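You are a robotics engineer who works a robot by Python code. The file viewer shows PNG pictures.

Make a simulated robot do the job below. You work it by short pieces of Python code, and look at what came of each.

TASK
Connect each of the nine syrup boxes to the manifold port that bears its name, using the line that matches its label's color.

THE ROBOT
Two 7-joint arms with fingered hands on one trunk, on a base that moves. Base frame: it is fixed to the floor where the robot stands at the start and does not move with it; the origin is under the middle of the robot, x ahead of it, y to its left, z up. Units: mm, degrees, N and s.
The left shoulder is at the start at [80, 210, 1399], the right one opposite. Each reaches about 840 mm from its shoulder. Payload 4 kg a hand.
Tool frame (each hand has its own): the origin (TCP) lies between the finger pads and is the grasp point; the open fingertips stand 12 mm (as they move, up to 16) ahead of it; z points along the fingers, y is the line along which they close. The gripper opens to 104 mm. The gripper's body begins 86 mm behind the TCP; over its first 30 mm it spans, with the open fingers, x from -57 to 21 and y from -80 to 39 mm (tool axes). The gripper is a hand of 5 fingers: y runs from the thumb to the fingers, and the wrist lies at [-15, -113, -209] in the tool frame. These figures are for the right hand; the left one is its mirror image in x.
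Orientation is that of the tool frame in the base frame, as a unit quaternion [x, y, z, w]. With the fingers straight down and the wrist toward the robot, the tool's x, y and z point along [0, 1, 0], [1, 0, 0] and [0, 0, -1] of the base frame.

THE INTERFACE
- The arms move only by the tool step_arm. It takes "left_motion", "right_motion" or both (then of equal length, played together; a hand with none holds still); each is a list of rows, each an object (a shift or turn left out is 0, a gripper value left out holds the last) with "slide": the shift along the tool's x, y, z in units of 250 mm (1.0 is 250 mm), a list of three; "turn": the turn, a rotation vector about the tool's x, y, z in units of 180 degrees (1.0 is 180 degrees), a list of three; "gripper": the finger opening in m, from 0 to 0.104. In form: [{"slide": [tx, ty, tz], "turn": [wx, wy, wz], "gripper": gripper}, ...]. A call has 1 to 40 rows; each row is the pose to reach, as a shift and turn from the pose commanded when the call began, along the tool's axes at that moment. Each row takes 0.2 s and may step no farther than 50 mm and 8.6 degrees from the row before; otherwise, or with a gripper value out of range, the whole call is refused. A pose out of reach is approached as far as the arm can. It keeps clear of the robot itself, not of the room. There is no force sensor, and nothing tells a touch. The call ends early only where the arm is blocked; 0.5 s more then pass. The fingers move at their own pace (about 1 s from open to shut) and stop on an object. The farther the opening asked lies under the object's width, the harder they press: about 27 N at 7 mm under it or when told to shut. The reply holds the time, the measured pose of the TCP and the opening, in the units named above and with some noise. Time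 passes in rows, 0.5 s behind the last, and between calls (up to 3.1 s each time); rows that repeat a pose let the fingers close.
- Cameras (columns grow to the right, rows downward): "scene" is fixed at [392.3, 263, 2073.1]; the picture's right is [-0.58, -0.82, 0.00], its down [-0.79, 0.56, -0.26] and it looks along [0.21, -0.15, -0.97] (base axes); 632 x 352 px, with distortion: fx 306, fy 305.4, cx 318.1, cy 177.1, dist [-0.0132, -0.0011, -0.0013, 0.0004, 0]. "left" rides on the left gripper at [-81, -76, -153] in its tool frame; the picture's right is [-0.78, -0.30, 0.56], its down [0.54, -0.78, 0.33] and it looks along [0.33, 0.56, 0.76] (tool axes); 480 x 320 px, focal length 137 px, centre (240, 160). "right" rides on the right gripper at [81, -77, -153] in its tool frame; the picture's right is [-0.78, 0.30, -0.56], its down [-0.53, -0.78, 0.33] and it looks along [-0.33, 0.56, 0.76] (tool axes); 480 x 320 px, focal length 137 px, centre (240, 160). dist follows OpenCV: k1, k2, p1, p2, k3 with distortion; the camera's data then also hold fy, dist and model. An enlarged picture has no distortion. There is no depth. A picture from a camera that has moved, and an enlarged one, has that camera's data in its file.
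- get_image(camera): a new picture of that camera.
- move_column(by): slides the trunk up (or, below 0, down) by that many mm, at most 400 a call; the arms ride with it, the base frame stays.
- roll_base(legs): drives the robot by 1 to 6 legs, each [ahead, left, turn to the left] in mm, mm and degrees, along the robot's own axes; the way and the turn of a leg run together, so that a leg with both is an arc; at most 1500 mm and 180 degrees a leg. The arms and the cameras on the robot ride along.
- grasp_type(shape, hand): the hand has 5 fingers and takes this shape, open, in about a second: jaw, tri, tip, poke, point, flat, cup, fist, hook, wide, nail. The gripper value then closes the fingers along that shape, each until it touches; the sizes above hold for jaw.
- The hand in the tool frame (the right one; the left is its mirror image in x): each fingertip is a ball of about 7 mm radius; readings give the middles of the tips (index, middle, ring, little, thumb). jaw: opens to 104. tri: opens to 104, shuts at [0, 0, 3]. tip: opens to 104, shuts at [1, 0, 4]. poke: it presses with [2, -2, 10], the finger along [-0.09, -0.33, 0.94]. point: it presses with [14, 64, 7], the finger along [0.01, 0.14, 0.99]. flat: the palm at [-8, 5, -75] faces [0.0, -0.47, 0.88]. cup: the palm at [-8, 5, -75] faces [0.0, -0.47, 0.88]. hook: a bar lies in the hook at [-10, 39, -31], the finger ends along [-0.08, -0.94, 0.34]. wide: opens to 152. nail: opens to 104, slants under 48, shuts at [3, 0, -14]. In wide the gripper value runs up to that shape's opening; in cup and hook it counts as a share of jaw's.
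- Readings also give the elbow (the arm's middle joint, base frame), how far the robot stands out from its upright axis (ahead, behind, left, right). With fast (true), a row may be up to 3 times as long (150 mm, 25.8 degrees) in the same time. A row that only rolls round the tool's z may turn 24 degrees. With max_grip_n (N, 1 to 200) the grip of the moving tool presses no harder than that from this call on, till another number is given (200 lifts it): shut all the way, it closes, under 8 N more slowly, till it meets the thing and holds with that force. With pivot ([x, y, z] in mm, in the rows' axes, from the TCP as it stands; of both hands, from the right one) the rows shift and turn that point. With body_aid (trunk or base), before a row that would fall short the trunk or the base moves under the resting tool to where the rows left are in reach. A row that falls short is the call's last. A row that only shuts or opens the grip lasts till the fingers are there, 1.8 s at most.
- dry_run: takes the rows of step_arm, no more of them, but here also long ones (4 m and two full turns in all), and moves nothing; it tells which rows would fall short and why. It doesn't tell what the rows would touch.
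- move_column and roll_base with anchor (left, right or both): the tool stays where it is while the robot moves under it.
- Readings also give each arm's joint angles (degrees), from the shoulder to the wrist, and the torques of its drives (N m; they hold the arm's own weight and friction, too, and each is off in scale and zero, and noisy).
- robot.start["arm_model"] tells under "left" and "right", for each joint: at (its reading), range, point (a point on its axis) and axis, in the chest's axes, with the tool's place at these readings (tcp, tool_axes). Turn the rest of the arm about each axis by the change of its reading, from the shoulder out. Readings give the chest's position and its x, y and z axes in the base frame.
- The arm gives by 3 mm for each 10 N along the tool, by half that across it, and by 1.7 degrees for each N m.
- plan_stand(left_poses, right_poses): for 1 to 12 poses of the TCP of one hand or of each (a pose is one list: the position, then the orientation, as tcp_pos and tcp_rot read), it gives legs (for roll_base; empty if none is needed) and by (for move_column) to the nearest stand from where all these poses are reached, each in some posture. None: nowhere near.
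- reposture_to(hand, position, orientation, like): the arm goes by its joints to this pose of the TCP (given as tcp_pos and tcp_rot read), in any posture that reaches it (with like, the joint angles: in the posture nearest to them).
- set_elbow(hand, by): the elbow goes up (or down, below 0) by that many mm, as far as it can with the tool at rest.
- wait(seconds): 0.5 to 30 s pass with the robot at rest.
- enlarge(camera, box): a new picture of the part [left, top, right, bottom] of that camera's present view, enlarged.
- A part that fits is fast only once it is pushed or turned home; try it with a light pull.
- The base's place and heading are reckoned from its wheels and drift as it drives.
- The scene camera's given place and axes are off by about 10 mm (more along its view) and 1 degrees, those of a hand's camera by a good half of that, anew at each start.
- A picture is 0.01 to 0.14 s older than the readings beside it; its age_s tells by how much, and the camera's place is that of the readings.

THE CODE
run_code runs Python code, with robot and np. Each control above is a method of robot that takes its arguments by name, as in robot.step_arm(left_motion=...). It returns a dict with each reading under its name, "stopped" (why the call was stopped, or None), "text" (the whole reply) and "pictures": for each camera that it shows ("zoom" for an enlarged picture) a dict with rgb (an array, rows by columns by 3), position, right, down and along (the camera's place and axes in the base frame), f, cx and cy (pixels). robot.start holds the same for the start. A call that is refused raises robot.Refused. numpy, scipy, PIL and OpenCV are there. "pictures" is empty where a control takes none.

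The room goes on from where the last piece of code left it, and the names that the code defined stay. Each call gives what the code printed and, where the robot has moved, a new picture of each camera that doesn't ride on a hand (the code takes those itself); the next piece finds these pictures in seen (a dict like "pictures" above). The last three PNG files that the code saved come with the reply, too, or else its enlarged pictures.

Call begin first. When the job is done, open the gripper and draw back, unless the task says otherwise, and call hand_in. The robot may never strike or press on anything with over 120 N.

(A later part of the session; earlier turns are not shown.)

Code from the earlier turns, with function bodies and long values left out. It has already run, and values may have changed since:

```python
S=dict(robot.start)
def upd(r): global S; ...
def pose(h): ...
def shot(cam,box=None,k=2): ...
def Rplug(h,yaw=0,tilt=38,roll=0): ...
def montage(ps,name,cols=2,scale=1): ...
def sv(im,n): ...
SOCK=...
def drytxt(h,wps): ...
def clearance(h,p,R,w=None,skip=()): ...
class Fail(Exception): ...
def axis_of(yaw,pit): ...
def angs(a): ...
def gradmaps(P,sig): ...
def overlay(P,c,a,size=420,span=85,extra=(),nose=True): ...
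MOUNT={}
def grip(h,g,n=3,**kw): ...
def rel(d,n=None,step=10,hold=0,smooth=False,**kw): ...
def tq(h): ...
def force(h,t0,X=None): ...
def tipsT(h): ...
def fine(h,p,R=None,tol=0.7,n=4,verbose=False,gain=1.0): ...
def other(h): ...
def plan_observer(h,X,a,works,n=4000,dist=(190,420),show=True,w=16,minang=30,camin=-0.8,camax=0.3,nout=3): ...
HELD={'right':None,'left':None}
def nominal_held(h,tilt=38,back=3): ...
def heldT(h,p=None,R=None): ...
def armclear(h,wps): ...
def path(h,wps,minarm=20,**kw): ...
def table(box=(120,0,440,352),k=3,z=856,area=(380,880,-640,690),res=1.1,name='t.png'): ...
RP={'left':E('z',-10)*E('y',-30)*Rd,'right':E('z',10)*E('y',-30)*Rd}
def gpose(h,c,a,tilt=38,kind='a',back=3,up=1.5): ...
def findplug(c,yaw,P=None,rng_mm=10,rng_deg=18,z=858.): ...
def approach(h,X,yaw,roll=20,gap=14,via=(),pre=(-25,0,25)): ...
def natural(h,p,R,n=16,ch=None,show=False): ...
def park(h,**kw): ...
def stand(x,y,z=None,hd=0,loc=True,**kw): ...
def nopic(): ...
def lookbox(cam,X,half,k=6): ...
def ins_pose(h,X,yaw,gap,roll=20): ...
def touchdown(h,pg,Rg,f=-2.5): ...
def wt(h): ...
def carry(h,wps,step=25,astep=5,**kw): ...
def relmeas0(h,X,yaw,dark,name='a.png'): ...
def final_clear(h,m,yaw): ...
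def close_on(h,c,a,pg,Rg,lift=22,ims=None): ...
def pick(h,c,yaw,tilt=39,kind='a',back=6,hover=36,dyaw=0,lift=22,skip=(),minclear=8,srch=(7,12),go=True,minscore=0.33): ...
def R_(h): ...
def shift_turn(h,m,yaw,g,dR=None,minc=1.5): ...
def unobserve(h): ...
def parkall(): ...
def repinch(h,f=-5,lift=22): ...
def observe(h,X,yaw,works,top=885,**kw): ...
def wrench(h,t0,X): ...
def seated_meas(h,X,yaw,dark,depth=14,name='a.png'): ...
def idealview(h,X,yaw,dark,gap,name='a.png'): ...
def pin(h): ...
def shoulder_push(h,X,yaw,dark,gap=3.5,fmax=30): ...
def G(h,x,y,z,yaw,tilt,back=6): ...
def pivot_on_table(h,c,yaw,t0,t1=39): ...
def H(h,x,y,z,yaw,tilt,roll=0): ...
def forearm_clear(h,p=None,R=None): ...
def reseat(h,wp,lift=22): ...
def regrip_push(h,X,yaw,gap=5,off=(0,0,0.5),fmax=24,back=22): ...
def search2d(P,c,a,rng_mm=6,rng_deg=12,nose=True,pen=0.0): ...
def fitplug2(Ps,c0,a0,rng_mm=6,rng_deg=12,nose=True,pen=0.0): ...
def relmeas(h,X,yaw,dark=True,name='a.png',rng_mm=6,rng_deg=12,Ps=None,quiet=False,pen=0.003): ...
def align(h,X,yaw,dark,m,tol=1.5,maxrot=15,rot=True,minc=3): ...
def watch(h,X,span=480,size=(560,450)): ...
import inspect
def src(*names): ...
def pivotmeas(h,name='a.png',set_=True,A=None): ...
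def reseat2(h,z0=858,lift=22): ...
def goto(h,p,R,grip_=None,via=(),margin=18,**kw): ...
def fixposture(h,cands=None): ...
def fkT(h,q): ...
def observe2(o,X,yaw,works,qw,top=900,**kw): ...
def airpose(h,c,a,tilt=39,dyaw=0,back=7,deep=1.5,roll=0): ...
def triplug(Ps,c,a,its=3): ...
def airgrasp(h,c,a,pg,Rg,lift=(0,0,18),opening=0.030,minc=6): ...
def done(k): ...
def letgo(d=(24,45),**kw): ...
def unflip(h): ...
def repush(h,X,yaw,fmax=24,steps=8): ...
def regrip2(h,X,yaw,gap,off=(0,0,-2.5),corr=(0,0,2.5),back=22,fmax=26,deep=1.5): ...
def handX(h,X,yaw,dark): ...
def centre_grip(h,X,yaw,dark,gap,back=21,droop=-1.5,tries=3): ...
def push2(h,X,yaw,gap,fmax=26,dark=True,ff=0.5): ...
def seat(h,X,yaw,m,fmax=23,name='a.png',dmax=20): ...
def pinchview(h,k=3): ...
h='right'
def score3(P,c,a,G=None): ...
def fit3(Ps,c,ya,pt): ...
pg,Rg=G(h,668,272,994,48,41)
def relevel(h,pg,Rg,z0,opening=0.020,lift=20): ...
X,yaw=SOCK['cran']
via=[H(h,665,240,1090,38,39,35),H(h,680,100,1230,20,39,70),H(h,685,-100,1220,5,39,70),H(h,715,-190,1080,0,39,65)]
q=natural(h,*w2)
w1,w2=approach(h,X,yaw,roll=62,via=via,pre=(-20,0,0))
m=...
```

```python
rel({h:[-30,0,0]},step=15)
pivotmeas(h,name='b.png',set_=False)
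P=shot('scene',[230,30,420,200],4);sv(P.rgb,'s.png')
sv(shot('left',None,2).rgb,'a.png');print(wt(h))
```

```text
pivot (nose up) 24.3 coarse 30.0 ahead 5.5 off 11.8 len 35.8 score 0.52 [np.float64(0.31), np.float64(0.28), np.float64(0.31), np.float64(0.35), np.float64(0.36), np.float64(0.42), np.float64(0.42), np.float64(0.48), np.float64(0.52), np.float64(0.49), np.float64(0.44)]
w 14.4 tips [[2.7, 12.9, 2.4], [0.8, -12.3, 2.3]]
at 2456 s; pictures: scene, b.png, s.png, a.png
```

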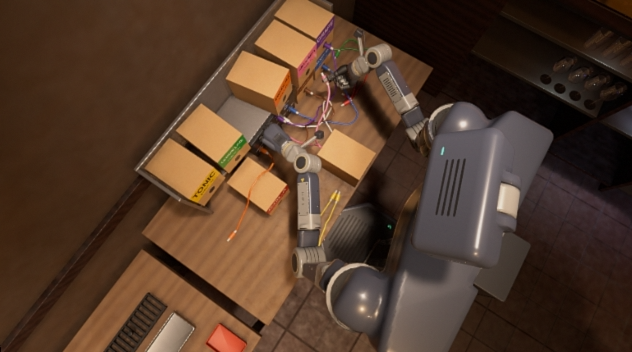

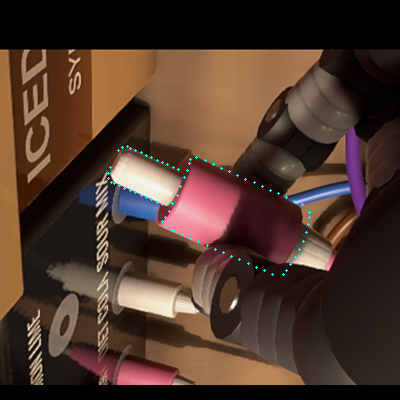

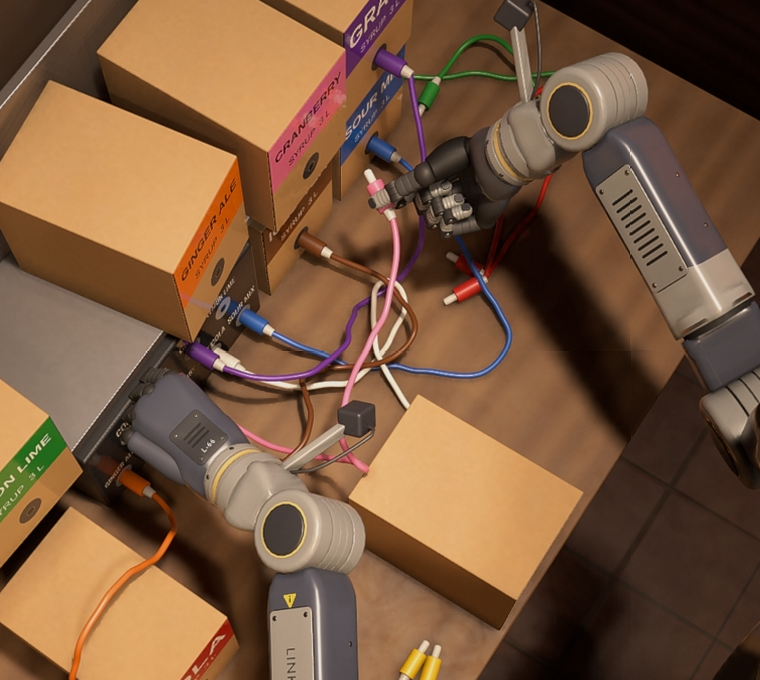

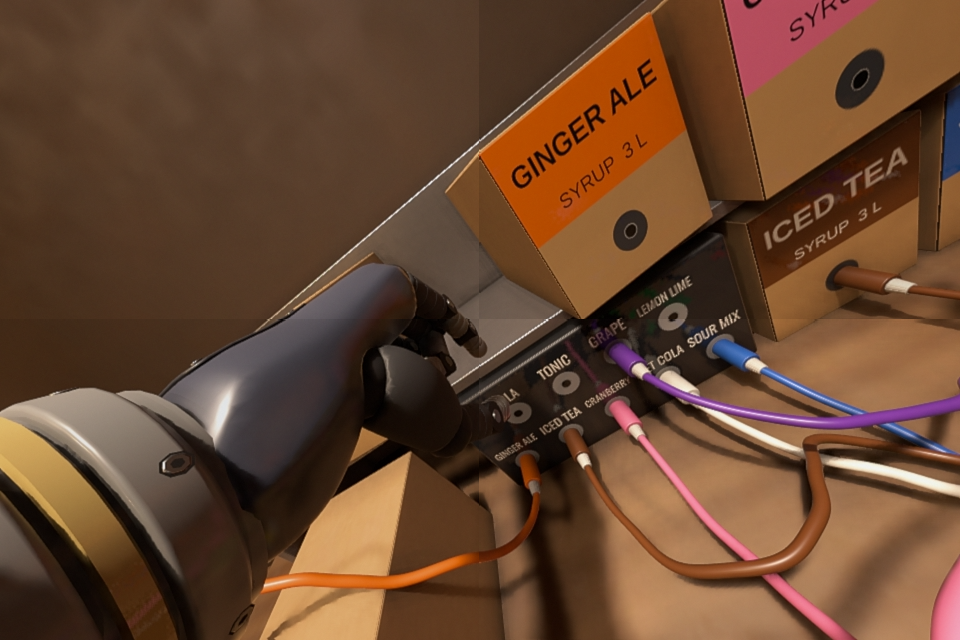

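```python
OBSCAM=[None]
def obscam(h): return OBSCAM[0] or other(h)
for fn in('relmeas','seat','release','idealview','push2','centre_grip'):
    s_=inspect.getsource(globals()[fn])
    globals()['SRC_'+fn]=s_
    exec(s_.replace('lookbox(other(h)','lookbox(obscam(h)'),globals())
rel({'left':[-60,60,140]},step=25);park('left',fw=380,side=420)
HELD[h]=nominal_held(h,39,6)
for r in(-30,-45,-55):
    w=ins_pose(h,X,yaw,-14,r);print(r,clearance(h,*w,14),clearance(h,*ins_pose(h,X,yaw,30,r),14))
    for y in(170,240,300): print('  ',y,end='');natural(h,*w,ch=(200,y,1385,0),show=1,n=8) is None and print()
print(wt(h));nopic()
```

```text
-30 (np.float64(11.2), 'cran', 0) (np.float64(55.2), 'cran', 0)
   170    35 49 [  7.  15. -14.  77. -71. -66. 116.] [ 333.  -53. 1090.]
   240    35 59 [ 16.  15. -11.  77. -69. -55. 113.] [ 332.   10. 1090.]
   300    35 63 [ 24.  17. -10.  74. -67. -46. 109.] [ 340.   58. 1093.]
-45 (np.float64(11.2), 'cran', 0) (np.float64(28.5), 'diet', 19)
   170    35 45 [ 11.  15. -24.  68. -86. -70. 125.] [ 337.  -61. 1091.]
   240    35 47 [ 11.  14.  -8.  68. -92. -56. 125.] [ 331.   16. 1090.]
   300    35 45 [ 27.  17. -17.  66. -91. -49. 127.] [ 336.   53. 1092.]
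-55 (np.float64(5.9), 'diet', 19) (np.float64(-5.0), 'diet', 19)
   170    12 36 [ 25.  20. -48.  60. -87. -79. 129.] [ 351.  -91. 1098.]
   240    15 29 [ 50.  36. -92.  60. -60. -86. 136.] [ 377. -120. 1144.]
   300    19 33 [ 56.  37. -89.  58. -64. -77. 139.] [ 361.  -73. 1146.]
w 14.7 tips [[0.7, 13.5, 3.6], [-0.3, -12.2, 1.5]]
at 2461 s; pictures: scene, n.png
```

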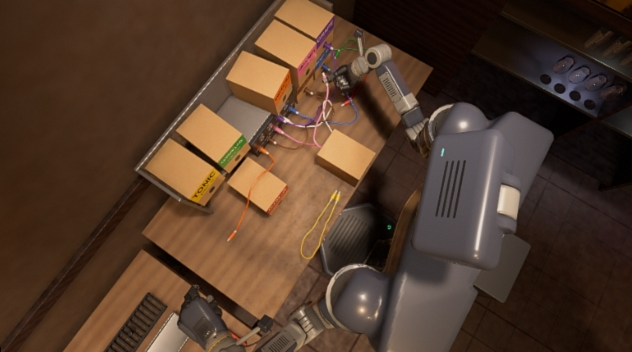

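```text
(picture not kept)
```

```python
pg,Rg=G(h,562,-38,994,12,43)
via=[H(h,660,-140,1090,8,42,30),(pg+[-10,0,45],Rg),(pg+[0,0,14],Rg)]
print(drytxt(h,via)[:200])
carry(h,via[:2],step=20,astep=6);carry(h,via[2:],step=8,skip=('diet',))
print('down',touchdown(h,pg,Rg,-3.5),wt(h),tipsT(h)[[0,4],2])
pivotmeas(h,set_=False)
P=shot('scene',[230,30,420,200],4);sv(P.rgb,'s.png')
```

```text
every row is in reach
carried, w [14.6, 13.4] J [24, -44, -31, 127, -62, -48, 112]
carried, w [12.5] J [24, -41, -29, 121, -62, -45, 115]
down (np.float64(-5.755473561323211), array([ 1.4, -0.4, -2.9])) w 9.4 tips [[0.7, 11.8, 2.7], [2.1, -10.6, 2.3]] [993.9 995.1]
pivot (nose up) -31.7 coarse -30.0 ahead -4.6 off 8.5 len 36.3 score 0.25 [np.float64(0.25), np.float64(0.25), np.float64(0.19), np.float64(0.18), np.float64(0.16), np.float64(0.16), np.float64(0.14), np.float64(0.13), np.float64(0.14), np.float64(0.16), np.float64(0.16)]
at 2483 s; pictures: scene, a.png, s.png
```

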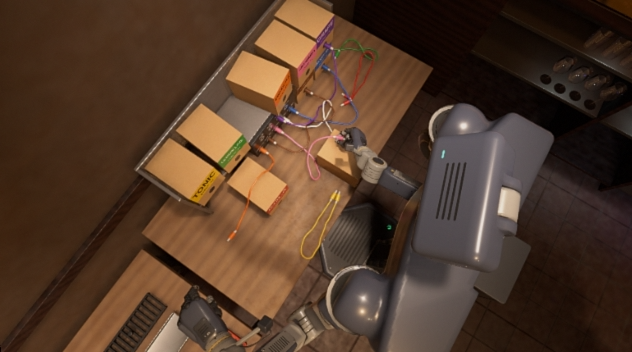

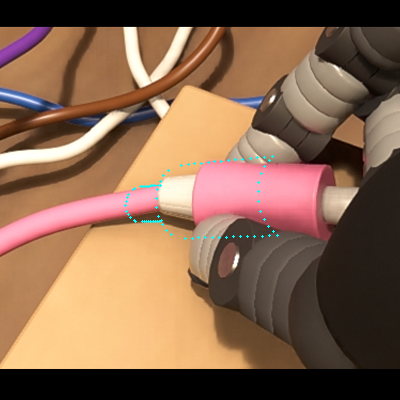

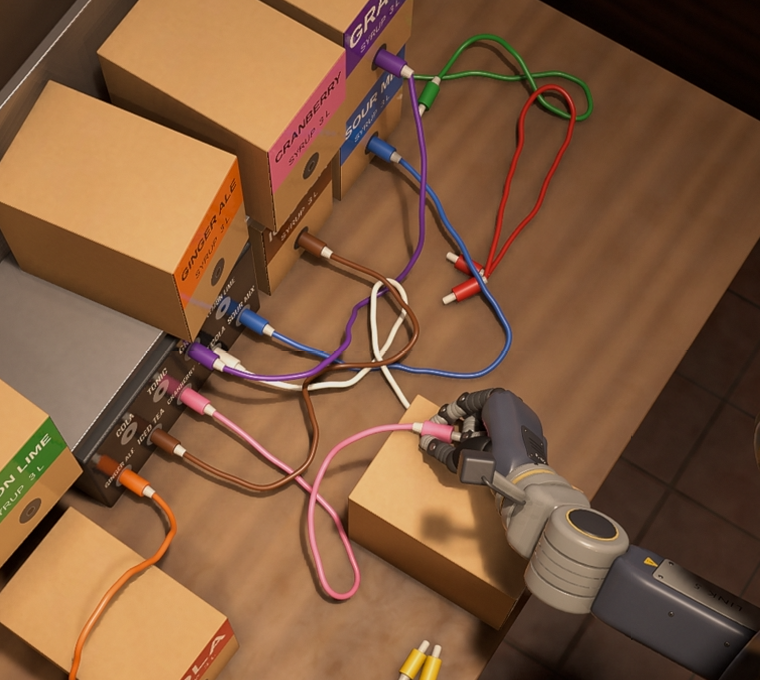

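```python
rel({h:[0,0,10]},hold=1);print(wt(h))
pg,Rg=G(h,668,272,994,50,42)
via=[H(h,600,10,1080,30,35),H(h,650,150,1170,50,40),H(h,680,280,1150,55,50)]
print(drytxt(h,via+[(pg,Rg)])[:200])
ims=[]
for wp in via:
    carry(h,[wp],step=22,astep=6);ims.append(pinchview(h))
montage(ims,'a.png',3)
```

```text
w 8.8 tips [[4.6, 9.5, 2.5], [-6.0, -9.1, 1.0]]
every row is in reach
carried, w [10.2] J [24, -20, -41, 129, -40, -71, 82]
carried, w [9.6] J [10, 21, -54, 123, -20, -97, 93]
carried, w [10.1] J [-6, 29, -54, 103, -22, -82, 113]
at 2494 s; pictures: scene, a.png
```

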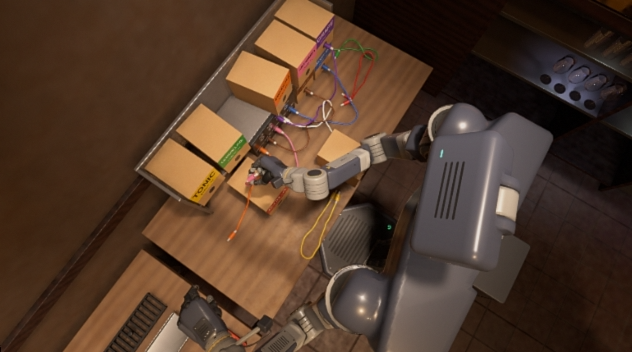

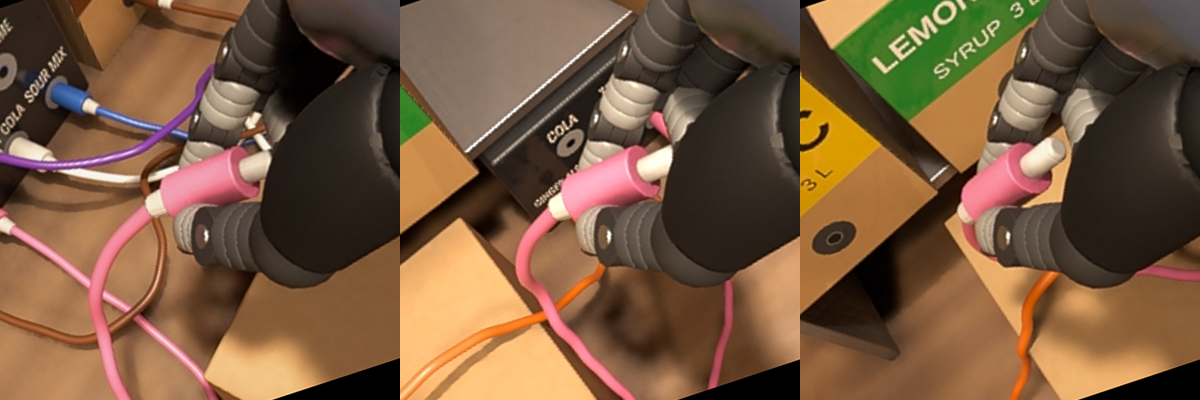

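```python
carry(h,[H(h,675,300,1120,58,75)],step=20,astep=6);ims=[pinchview(h)]
for i in range(2): upd(robot.wait(seconds=3));ims.append(pinchview(h));print(wt(h))
montage(ims,'a.png',3)
P=shot('scene',[160,100,371,276],3);sv(P.rgb,'s.png')
```

```text
carried, w [10.1] J [3, 8, -57, 97, -51, -42, 139]
w 10.1 tips [[1.0, 11.0, 4.0], [0.3, -9.9, 3.2]]
w 10.1 tips [[1.0, 11.0, 4.0], [0.3, -9.9, 3.2]]
at 2504 s; pictures: scene, a.png, s.png
```

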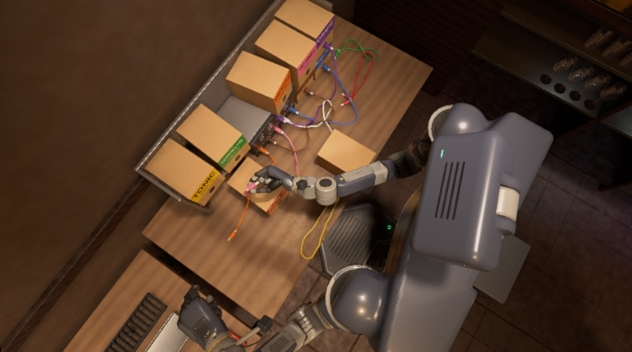

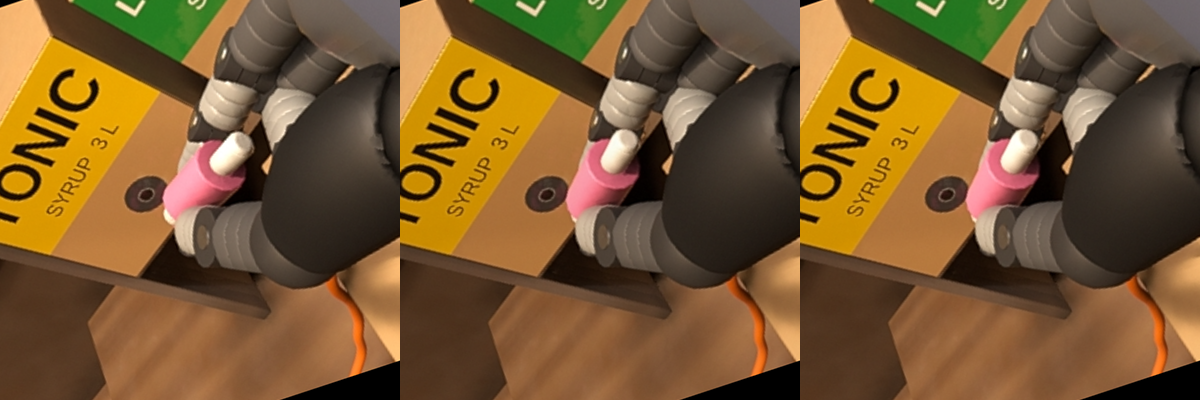

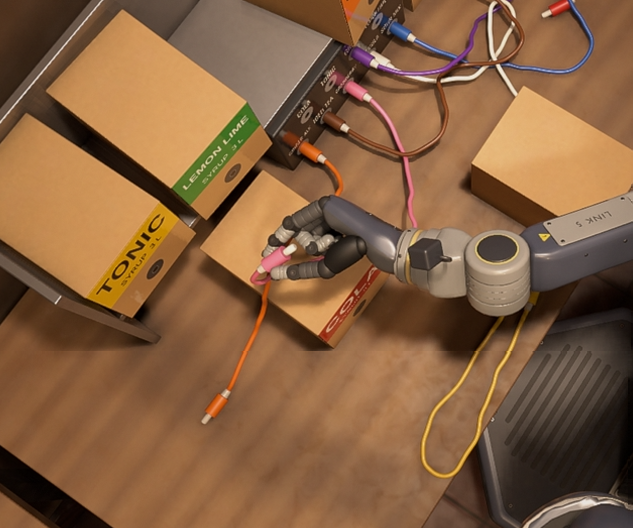

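```python
a=axis_of(52,0);Ru=Rplug(h,52,5);e=np.array([672,278,0.])
def pz(p,R): return np.array(p)-R.apply([0,0,3.8]),R
wps=[pz(e-a*45+[0,0,1060],Ru),pz(e-a*35+[0,0,1025],Ru),pz(e-a*15+[0,0,1008],Ru),pz(e+[0,0,1000],Ru)]
print(drytxt(h,wps)[:200])
carry(h,wps[:1],step=20,astep=6);ims=[pinchview(h)];t0=tq(h)
for wp in wps[1:]:
    carry(h,[wp],step=6,skip=('cola',));ims.append(pinchview(h));print(force(h,t0))
montage(ims,'a.png',4,.8)
```

```text
every row is in reach
carried, w [11.5] J [-19, 44, -50, 82, -5, -114, 98]
carried, w [11.6] J [-20, 42, -51, 76, -7, -108, 101]
[-0.7 -0.1  0.3]
carried, w [10.9] J [-24, 44, -50, 69, -6, -104, 102]
[ 0.7 -0.6  2.1]
carried, w [10.1] J [-26, 45, -49, 64, -5, -101, 103]
[ 0.1 -0.2  2.6]
at 2515 s; pictures: scene, a.png
```

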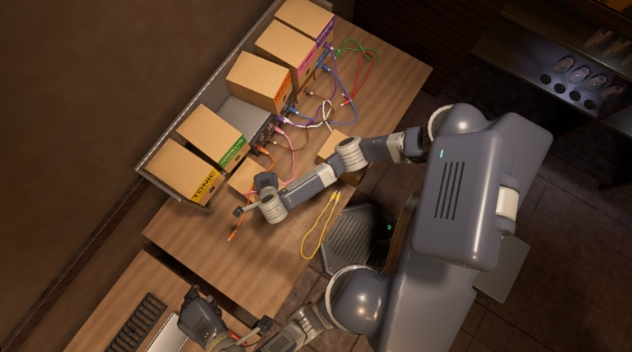

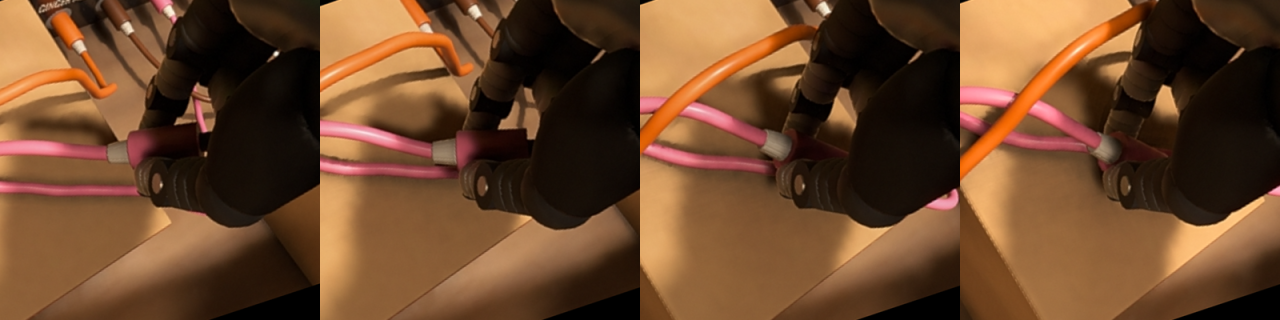

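```python
wps=[pz(e-a*20+[0,0,1012],Ru),pz(e-a*75+[0,0,1035],Ru),pz(e-a*100+[0,0,1100],Rplug(h,70,15)),H(h,610,330,1170,105,55),H(h,625,390,1180,112,78)]
print(drytxt(h,wps)[:200])
carry(h,wps[:2],step=12,skip=('cola',));ims=[pinchview(h)]
for wp in wps[2:]: carry(h,[wp],step=22,astep=7);ims.append(pinchview(h))
upd(robot.wait(seconds=3));ims.append(pinchview(h));print(wt(h))
montage(ims,'a.png',5,.7)
P=shot('scene',[160,100,371,276],3);sv(P.rgb,'s.png')
```

```text
every row is in reach
carried, w [10.1, 10.1] J [-15, 37, -53, 87, -10, -114, 99]
carried, w [10.1] J [3, 30, -59, 112, -8, -106, 80]
carried, w [9.5] J [10, 27, -51, 106, 35, -59, 56]
carried, w [8.0] J [5, 29, -50, 85, 73, -36, 33]
w 7.7 tips [[0.9, 11.0, 4.0], [5.0, -7.6, 2.1]]
at 2533 s; pictures: scene, a.png, s.png
```

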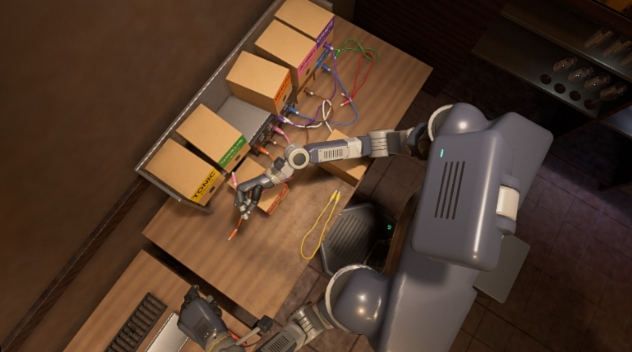

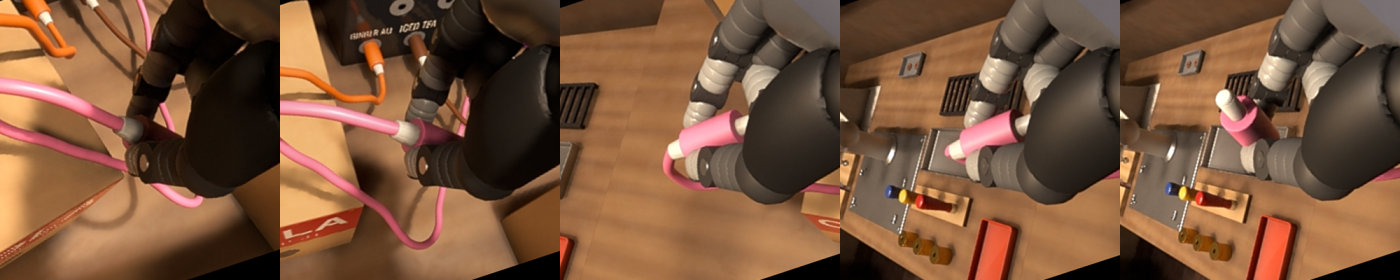

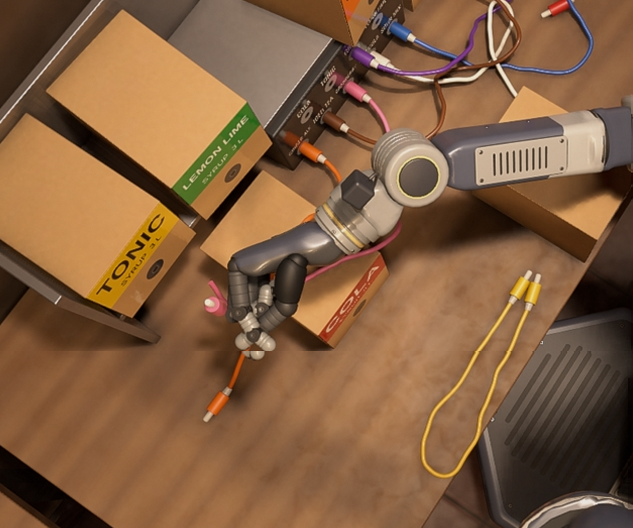

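```python
HELD[h]=None;grip(h,0.03,4);print(wt(h))
path(h,[H(h,600,250,1270,60,55)],quiet=True);goto(h,np.array([620,-150,1280.]),RP[h])
P=table((160,60,440,320),3,area=(380,980,-400,690));P=shot('scene',[160,100,371,276],3);sv(P.rgb,'s.png')
```

```text
w 30.8 tips [[-0.3, 22.4, 4.7], [-0.3, -23.7, 2.6]]
right at [ 609.7   68.2 1274.6] err [-10.3 218.2  -5.4] ang 35.3 clear (np.float64(208.5), 'cran', 0) J [23, 27, -36, 144, 10, -102, 51] elbow [ 380.  -96. 1112.]
right at [ 620.9 -152.3 1280.2] J [88, 41, -45, 130, 65, -80, -4] elbow [ 270. -225. 1146.]
at 2541 s; pictures: scene, t.png, s.png
```

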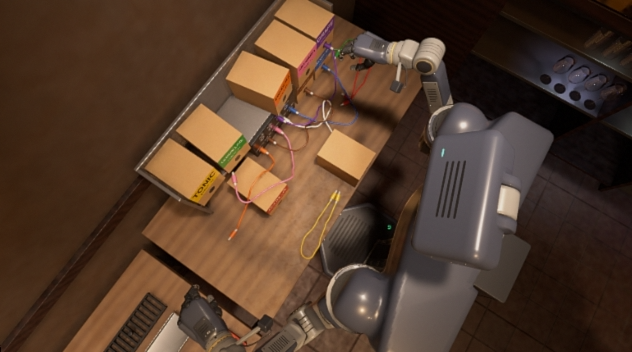

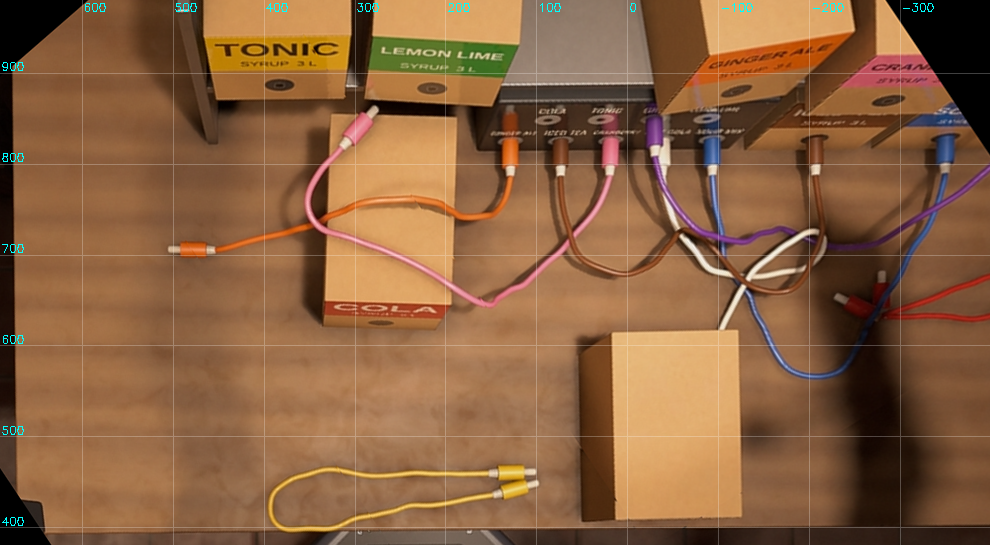

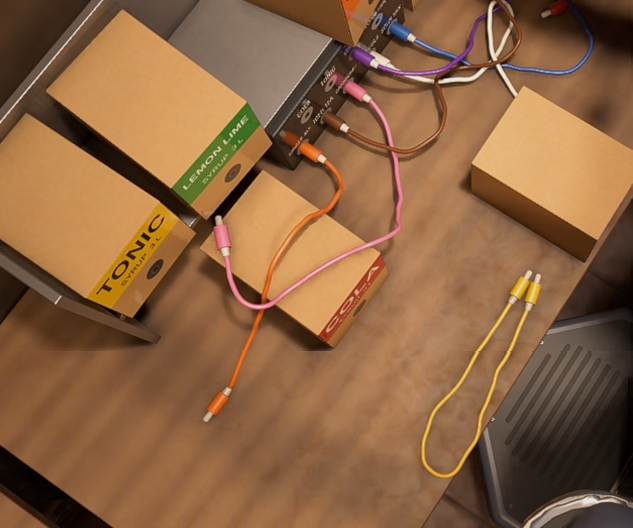

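```python
h='left';cp,yp=findplug([790,292],-38,None,10,15,z=994.)
for dy in(0,8,14): print(dy,[float(clearance(h,*G(h,cp[0],cp[1],992,yp+dy,t,7),30,('cola',))[0]) for t in(39,43)],clearance(h,*G(h,cp[0],cp[1],992,yp+dy,41,7),30,('cola',)))
pg,Rg=G(h,cp[0],cp[1],992,yp+8,41,7);natural(h,pg,Rg,show=2)
cv=Rg.apply(MOUNT[h][0]);hv=cv/cv[2]
goto(h,pg+[-110,40,120],Rg,grip_=0.030);print(S['left_joint angles'])
path(h,[(pg+hv*45+[-70,60,10],Rg)],quiet=True,step=20);P1=lookbox(h,cp,40)
path(h,[(pg+hv*42,Rg)],quiet=True,step=20,minclear=6);P2=lookbox(h,cp,40)
Gs={id(P):gradmaps(P,max(.8,.45*P.f/200)) for P in(P1,P2)}
c2,a2,s,e=fitplug2([P2,P1],cp,axis_of(yp,0),7,12);c5,ya,pt,s=fit3([P2,P1],c2,*angs(a2));a5=axis_of(ya,pt);print(c2,c5,ya,pt,s)
montage([overlay(P,c5,a5,size=450,span=110) for P in(P2,P1)],'a.png',2)
```

```text
found [787.7 303.8 994. ] yaw -40.7 score 0.58
0 [10.2, 11.3] (np.float64(10.8), 'tonic', 2)
8 [13.8, 13.8] (np.float64(13.8), 'tonic', 0)
14 [15.8, 15.8] (np.float64(15.8), 'tonic', 0)
    35 60 [ -0.  12. -18.  86. -29. -55.  98.] [ 313.  387. 1086.]
    35 60 [ -0.  12. -19.  86. -29. -55.  98.] [ 313.  387. 1086.]
[32.6, -0.7, -45.6, 123.9, -23.8, -74.8, 79.4]
[785.9 305.7 992.7] [786.9 305.7 989.9] -40.67956896725363 -0.5818905434920695 1.0379037469362566
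at 2546 s; pictures: scene, a.png
```

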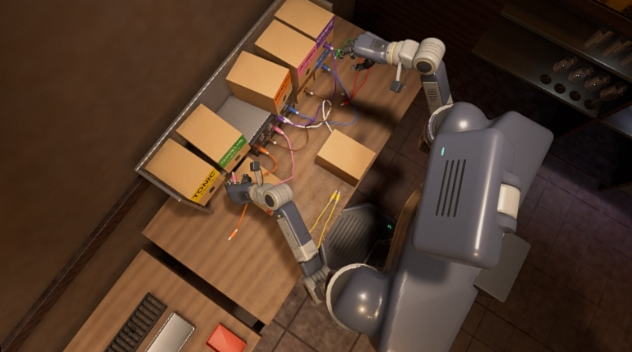

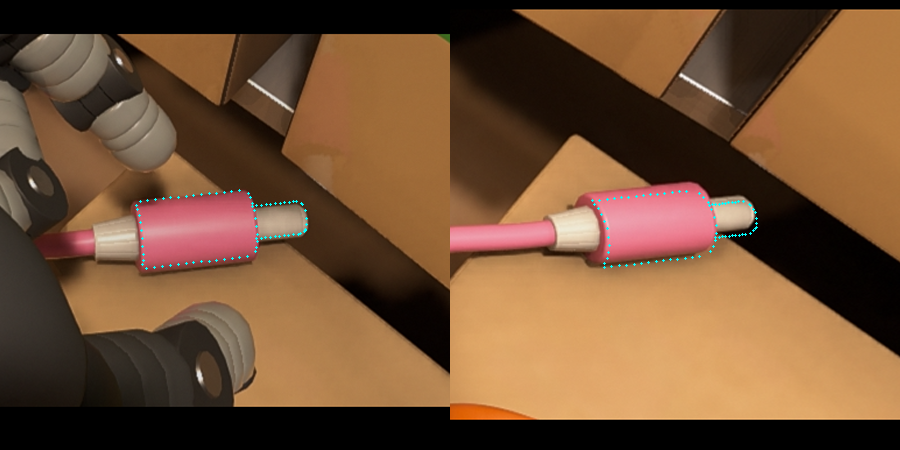

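```python
cp,yp=findplug(c5,ya,P2,4,6,z=994.);a=axis_of(yp,0);ag=axis_of(yp+6,0)
cg=cp-a*7+ag*7;cg[2]=992;pg,Rg=gpose(h,cg,ag,41,'a',7);print(clearance(h,pg,Rg,30,('cola',)))
close_on(h,cg+[0,0,1],ag,pg,Rg,lift=5)
rel({h:[-35,0,6]},step=10,hold=1);print(wt(h));pivotmeas(h,name='b.png',set_=False)
```

```text
found [784.  304.5 994. ] yaw -40.8 score 0.54
(np.float64(15.8), 'tonic', 0)
touch F -7.1 err [ 0.7  0.3 -1.5] w 10.0 w 8.7 tips [[-0.9, 12.1, 4.2], [-2.6, -11.5, 2.8]]
w 7.1 tips [[-0.1, 12.3, 4.3], [-0.7, -11.5, 3.4]]
pivot (nose up) -6.1 coarse -7.5 ahead 8.3 off 3.1 len 38.3 score 0.39 [np.float64(0.32), np.float64(0.37), np.float64(0.38), np.float64(0.39), np.float64(0.34), np.float64(0.29), np.float64(0.26), np.float64(0.22), np.float64(0.2), np.float64(0.17), np.float64(0.1)]
at 2558 s; pictures: scene, a.png, b.png
```

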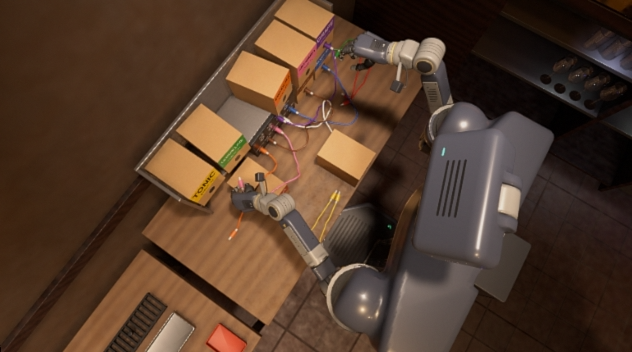

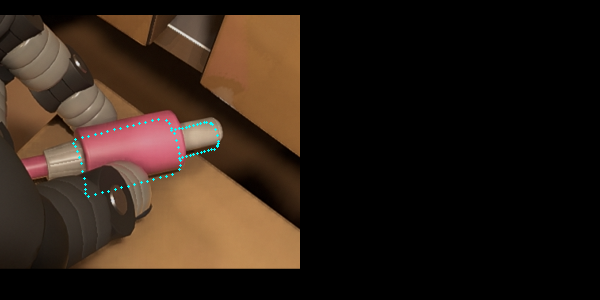

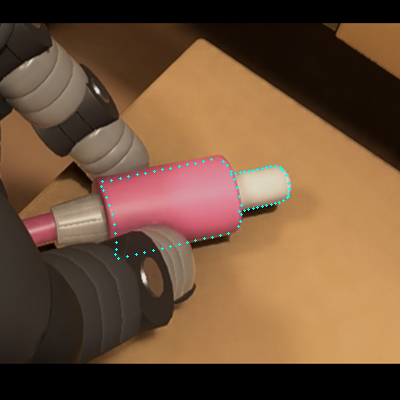

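```python
def repinch2(h,up=2.0,opening=0.021,f=-2.0,nmax=14):
    t0=tq(h)
    for i in range(nmax):
        rel({h:[0,0,-1.5]},hold=1);F=force(h,t0)
        if F[2]<f: break
    z0=pin(h)[2];grip(h,opening,4)
    rel({h:[0,0,up-F[2]*.35]},hold=1);print('touch',F,z0,pin(h)[2])
    c1,a1=heldT(h);A=lookbox(h,c1+a1*8,40)
    grip(h,0.0,4,max_grip_n=12);w1=S[h+'_gripper_width'];grip(h,0.0,3,max_grip_n=200);print('w',w1,wt(h))
    montage([overlay(A,c1,a1,size=300),overlay(lookbox(h,c1+a1*8,40),c1,a1,size=300)],'a.png',2)
HELD[h]=nominal_held(h,41,7);repinch2(h)
```

```text
touch [ 0.6  0.7 -2.4] 994.7014181502832 995.2016033664092
w 15.8 w 13.6 tips [[-1.4, 11.6, 3.6], [0.4, -12.5, 1.8]]
at 2566 s; pictures: scene, a.png
```

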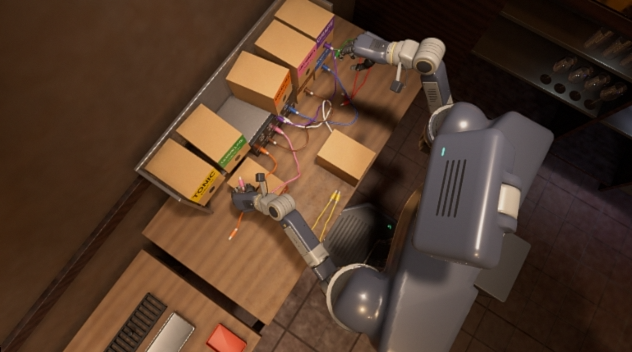

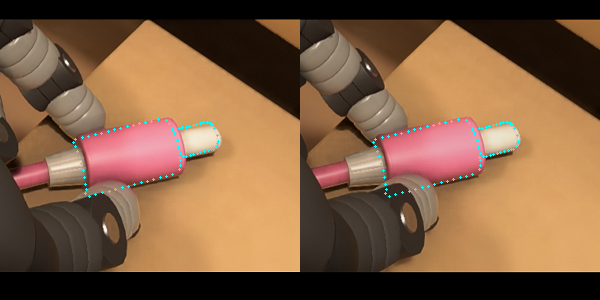

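```python
grip(h,0.021,4);rel({h:[0,0,1.3]},hold=1);grip(h,0.0,4,max_grip_n=12);w1=S[h+'_gripper_width'];grip(h,0.0,3,max_grip_n=200);print(pin(h),'w',w1,wt(h))
X,yaw=SOCK['cran']
w1=ins_pose(h,X,yaw,14,50);w2=ins_pose(h,X,yaw,-14,50)
for y in(-240,-290): natural(h,*w2,ch=(200,y,1384,0),show=1,n=8)
ups=[H(h,715,295,1060,-30,41,20),H(h,690,280,1190,-15,41,70)]
print(drytxt(h,ups)[:200]);natural(h,*ups[1],show=1)
c1,a1=heldT(h);montage([overlay(lookbox(h,c1+a1*8,40),c1,a1,size=300)],'a.png',1)
```

```text
[745.3 309.1 998. ] w 11.3 w 7.9 tips [[-2.0, 9.1, 3.5], [0.5, -10.1, 2.5]]
    30 30 [ -8.  22. -14.  88.  -3. -79. 142.] [ 374.  -40. 1100.]
    35 35 [  5.  21. -21.  91.   3. -79. 137.] [ 365.  -65. 1098.]
every row is in reach
    20 20 [ 44.  37. -48. 111.  53. -95. 140.] [ 380.  510. 1136.]
at 2571 s; pictures: scene, a.png
```

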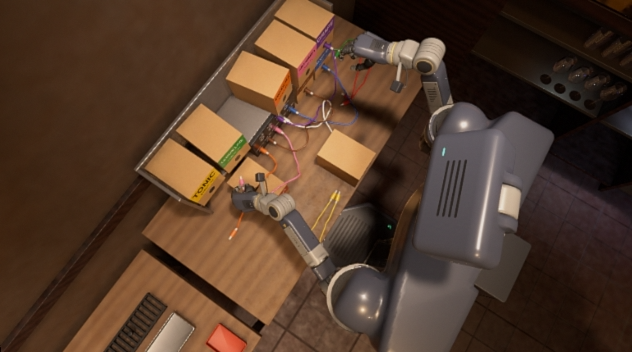

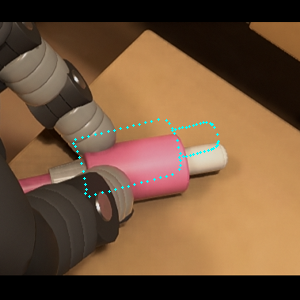

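```python
def regrab(h,zpin,z0=994.,back=6.5,opening=0.022):
    grip(h,opening,4);c1,a1=heldT(h);A=lookbox(h,c1+a1*8,40)
    c,yw=findplug(c1,angs(a1)[0],A,12,21,z=z0);a=axis_of(yw,0);ims=[overlay(A,c,a,size=300)]
    tgt=c-a*back;tgt[2]=zpin;d=tgt-pin(h);print('shift',d,'heading error %.1f'%(yw-angs(a1)[0]))
    if np.linalg.norm(d)>18: montage(ims,'a.png',1);raise Fail('far')
    fine(h,pose(h)[0]+d,tol=.7,n=4,gain=.8)
    grip(h,0.0,4,max_grip_n=12);w1=S[h+'_gripper_width'];grip(h,0.0,3,max_grip_n=200);print(pin(h),'w',w1,wt(h))
    c1,a1=heldT(h);montage(ims+[overlay(lookbox(h,c1+a1*8,40),c1,a1,size=300)],'a.png',2)
regrab(h,995.3)
```

```text
found [752.6 303.3 994. ] yaw -33.4 score 0.41
shift [ 2.6 -2.  -0.7] heading error 1.6
[746.6 306.4 995.4] w 8.1 w 5.8 tips [[-1.0, 10.2, 5.7], [-1.5, -13.6, 2.9]]
at 2577 s; pictures: scene, a.png
```

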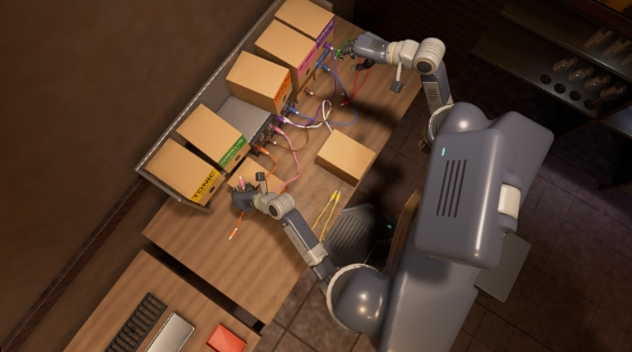

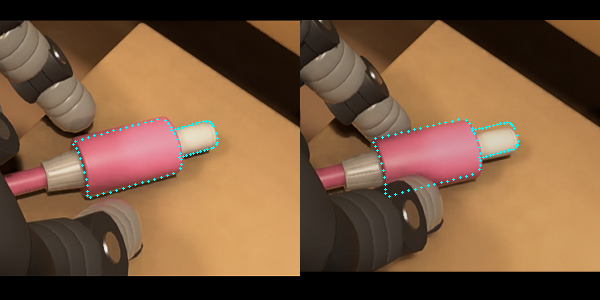

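```python
regrab(h,997.2,z0=996.,back=5.5)
```

```text
found [753.3 300.4 996. ] yaw -37.2 score 0.37
shift [ 1.7 -2.6  2. ] heading error -2.4
[ 749.1  303.7 1001.6] w 5.1 w 2.0 tips [[-2.1, 6.7, 3.8], [4.3, -11.5, 3.2]]
at 2586 s; pictures: scene, a.png
```

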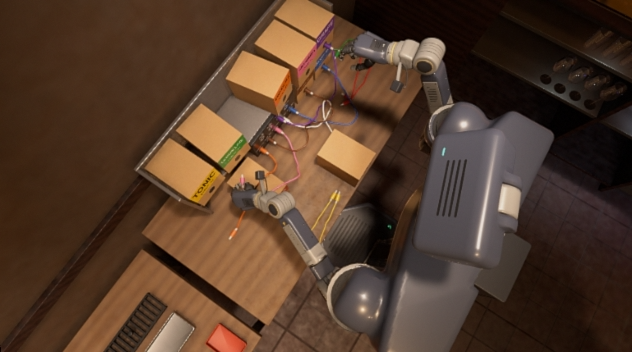

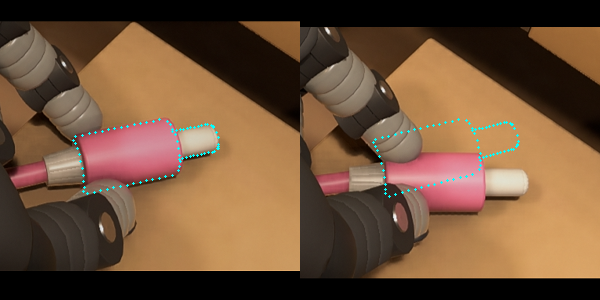

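```python
def regrab2(h,z0=994.,back=6.5,tilt=40,fs=(-2.0,-3.5,-1.2),wmin=13.3):
    for f in fs:
        grip(h,0.026,4);c1,a1=heldT(h);A=lookbox(h,c1+a1*8,40)
        c,yw=findplug(c1,angs(a1)[0],A,12,21,z=z0);a=axis_of(yw,0);ims=[overlay(A,c,a,size=300)];hy=angs(a1)[0]
        hy+=np.clip(yw-hy,-8,8)*.7;ag=axis_of(hy,0);cg=c-a*back+ag*back;cg[2]=z0-2
        pg,Rg=gpose(h,cg,ag,tilt,'a',back)
        if np.linalg.norm(pg-pose(h)[0])>20: montage(ims,'a.png',1);raise Fail('far')
        F,e=touchdown(h,pg,Rg,f);z1=pin(h)[2]
        grip(h,0.0,4,max_grip_n=12);w1=S[h+'_gripper_width'];grip(h,0.0,3,max_grip_n=200);HELD[h]=nominal_held(h,tilt,back)
        rel({h:[0,0,5]},hold=1);print('F %.1f z %.1f'%(F,z1),'w',w1,wt(h))
        c1,a1=heldT(h);montage(ims+[overlay(lookbox(h,c1+a1*8,40),c1,a1,size=300)],'a.png',2)
        if S[h+'_gripper_width']>=wmin: return True
        rel({h:[0,0,-4]},hold=1)
    return False
print(regrab2(h))
```

```text
found [757.5 299.8 994. ] yaw -36.2 score 0.42
F -3.4 z 993.3 w 26.7 w 26.5 tips [[-0.8, 20.0, 4.3], [2.3, -21.4, 3.5]]
True
at 2604 s; pictures: scene, a.png
```

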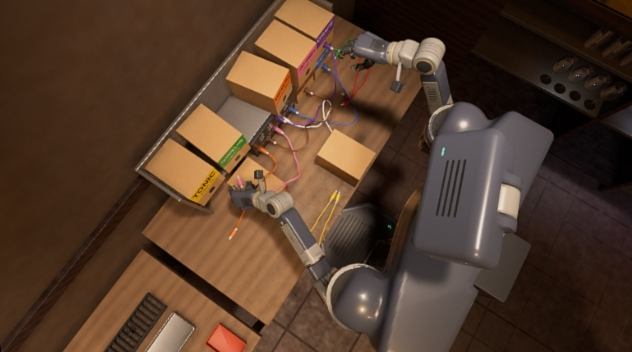

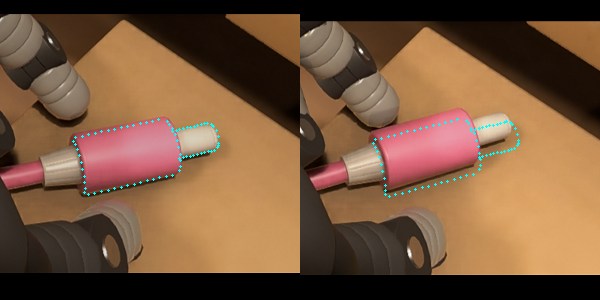

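```python
print(wt(h));grip(h,0.032,3);print(wt(h))
c1,a1=heldT(h);A=lookbox(h,c1+a1*8,40);c,yw=findplug(c1,angs(a1)[0],A,12,21,z=994.);a=axis_of(yw,0)
cg=c.copy();cg[2]=992;pg,Rg=gpose(h,cg,a,40,'a',6.5)
print(touchdown(h,pg,Rg,-2.0),pin(h))
for g,n_,kw in((0.022,1,{}),(0.0,4,dict(max_grip_n=12)),(0.0,4,dict(max_grip_n=200))):
    r=upd(robot.step_arm(left_motion=[{'gripper':g}]*n_,**kw));print(g,r['stopped'],wt(h),pin(h),[l for l in r['text'].split('\n') if 'grip' in l or 'note' in l.lower()])
HELD[h]=nominal_held(h,40,6.5);rel({h:[0,0,5]},hold=1);print(wt(h))
c1,a1=heldT(h);montage([overlay(lookbox(h,c1+a1*8,40),c1,a1,size=300)],'a.png',2)
```

```text
w 26.5 tips [[-0.8, 20.0, 4.3], [2.3, -21.4, 3.5]]
w 28.6 tips [[-0.2, 21.8, 4.2], [0.1, -24.2, 2.9]]
found [760.3 302.3 994. ] yaw -32.3 score 0.37
(np.float64(-3.0403404032005685), array([0.5, 0. , 0.6])) [755.1 305.9 994.5]
0.022 None w 25.3 tips [[-1.2, 12.3, 1.9], [-2.2, -14.5, 0.7]] [753.4 304.9 993. ] ['left_gripper_width: 25.3', 'right_gripper_width: 30.8']
0.0 None w 19.0 tips [[-1.5, 10.3, 3.0], [-2.1, -13.6, 1.6]] [753.1 304.7 993. ] ['left_gripper_width: 19.0', 'right_gripper_width: 30.8']
0.0 None w 14.2 tips [[-1.5, 10.3, 3.0], [-1.7, -12.4, 2.7]] [753.3 305.1 993.3] ['left_gripper_width: 14.2', 'right_gripper_width: 30.8']
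w 14.9 tips [[-1.5, 10.3, 3.0], [-0.8, -13.7, 2.7]]
at 2615 s; pictures: scene, a.png
```

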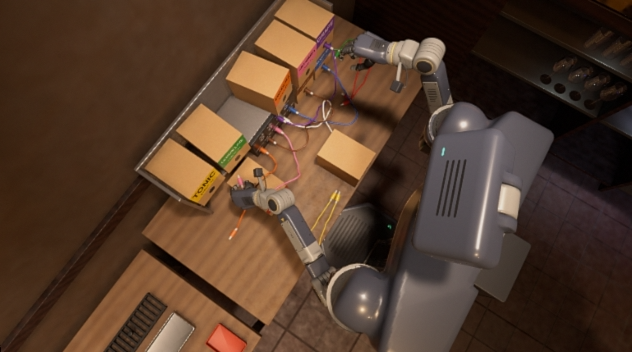

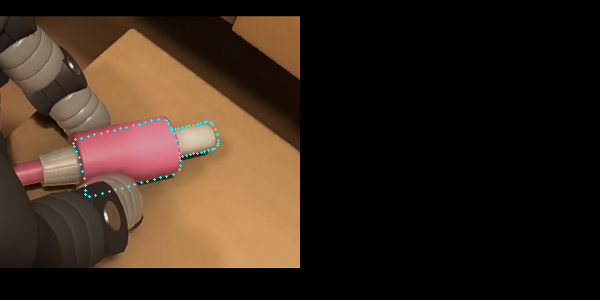

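```python
OBSCAM[0]=None
def infov(o,p,R,pts,mg=28):
    cp_=p+R.apply(MOUNT[o][0]);Rc=R*MOUNT[o][1];v=Rc.inv().apply(np.array(pts)-cp_);uv=v[:,:2]/v[:,2:]*136.6+[240,160]
    return (v[:,2]>0).all() and (uv>mg).all() and (uv[:,0]<480-mg).all() and (uv[:,1]<320-mg).all()
_po=plan_observer
def plan_observer(o,X,a,works,nout=3,**kw):
    out=_po(o,X,a,works,nout=nout*3,**kw);ok=[w for w in out if infov(o,*w,[np.array(X)+a*10,np.array(X)-a*50])]
    return (ok or out)[:nout]
X,yaw=SOCK['cran'];t0_=S['clock']
carry(h,ups,step=25,astep=7)
stand(200,-285,None,0,loc=False);print(pose(h)[0],wt(h))
w1,w2=approach(h,X,yaw,roll=50,via=[H(h,705,-190,1090,-3,40,55)],pre=(-22,0,0))
print(wt(h),S['left_joint angles'],S['clock']-t0_)
pv=pivotmeas(h,name='b.png',set_=False)
observe('right',X,yaw,[w1,w2],top=940,camok=lambda c:c[1]<-330 and c[0]>600 and c[2]>1060,minang=35,n=8000,dist=(200,400))
m=relmeas0(h,X,yaw,True)
```

```text
carried, w [15.4, 15.6] J [26, 30, -24, 112, 43, -105, 131]
chest [ 200.3 -283.5 1382.7] heading 0.9
[ 693.6 -168.2 1191. ] w 13.2 tips [[-0.5, 9.7, 3.6], [-0.9, -11.6, 2.2]]
clear (np.float64(40.0), 'cran', 0) (np.float64(12.0), 'cran', 0)
left at [ 745.7 -186.8 1039.7] err [-1.8  1.5 -0.3] ang 0.4 clear (np.float64(39.9), 'cran', 0) J [17, 19, -38, 97, 5, -81, 141] elbow [ 350.  -37. 1097.]
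w 7.0 tips [[-4.4, 8.8, 4.5], [4.1, -10.8, 1.8]] [16.6, 19.1, -37.5, 96.9, 4.6, -81.2, 141.0] 13.100000000000364
pivot (nose up) -41.8 coarse -30.0 ahead 30.9 off 6.5 len 52.3 score 0.41 [np.float64(0.41), np.float64(0.25), np.float64(0.25), np.float64(0.21), np.float64(0.21), np.float64(0.15), np.float64(0.14), np.float64(0.17), np.float64(0.16), np.float64(0.16), np.float64(0.14)]
right at [ 723.9 -373.9  989.5] err [-1.8  2.7 -3.4] ang 0.4 clear (np.float64(36.9), 'grape', 4) J [46, 25, -65, 91, 28, -62, 32] elbow [ 354. -590. 1106.]
observer camera [ 659. -361. 1167.]
BAD gap 19.9 left -17.3 up 9.1 | yaw -21.1 pitch 14.5 | disc [0.82, 0.83] plug [0.4, 0.16] res 0.2 offpinch 4.3 ahead 6.4 w 7.0
at 2637 s; pictures: scene, b.png, a.png
```

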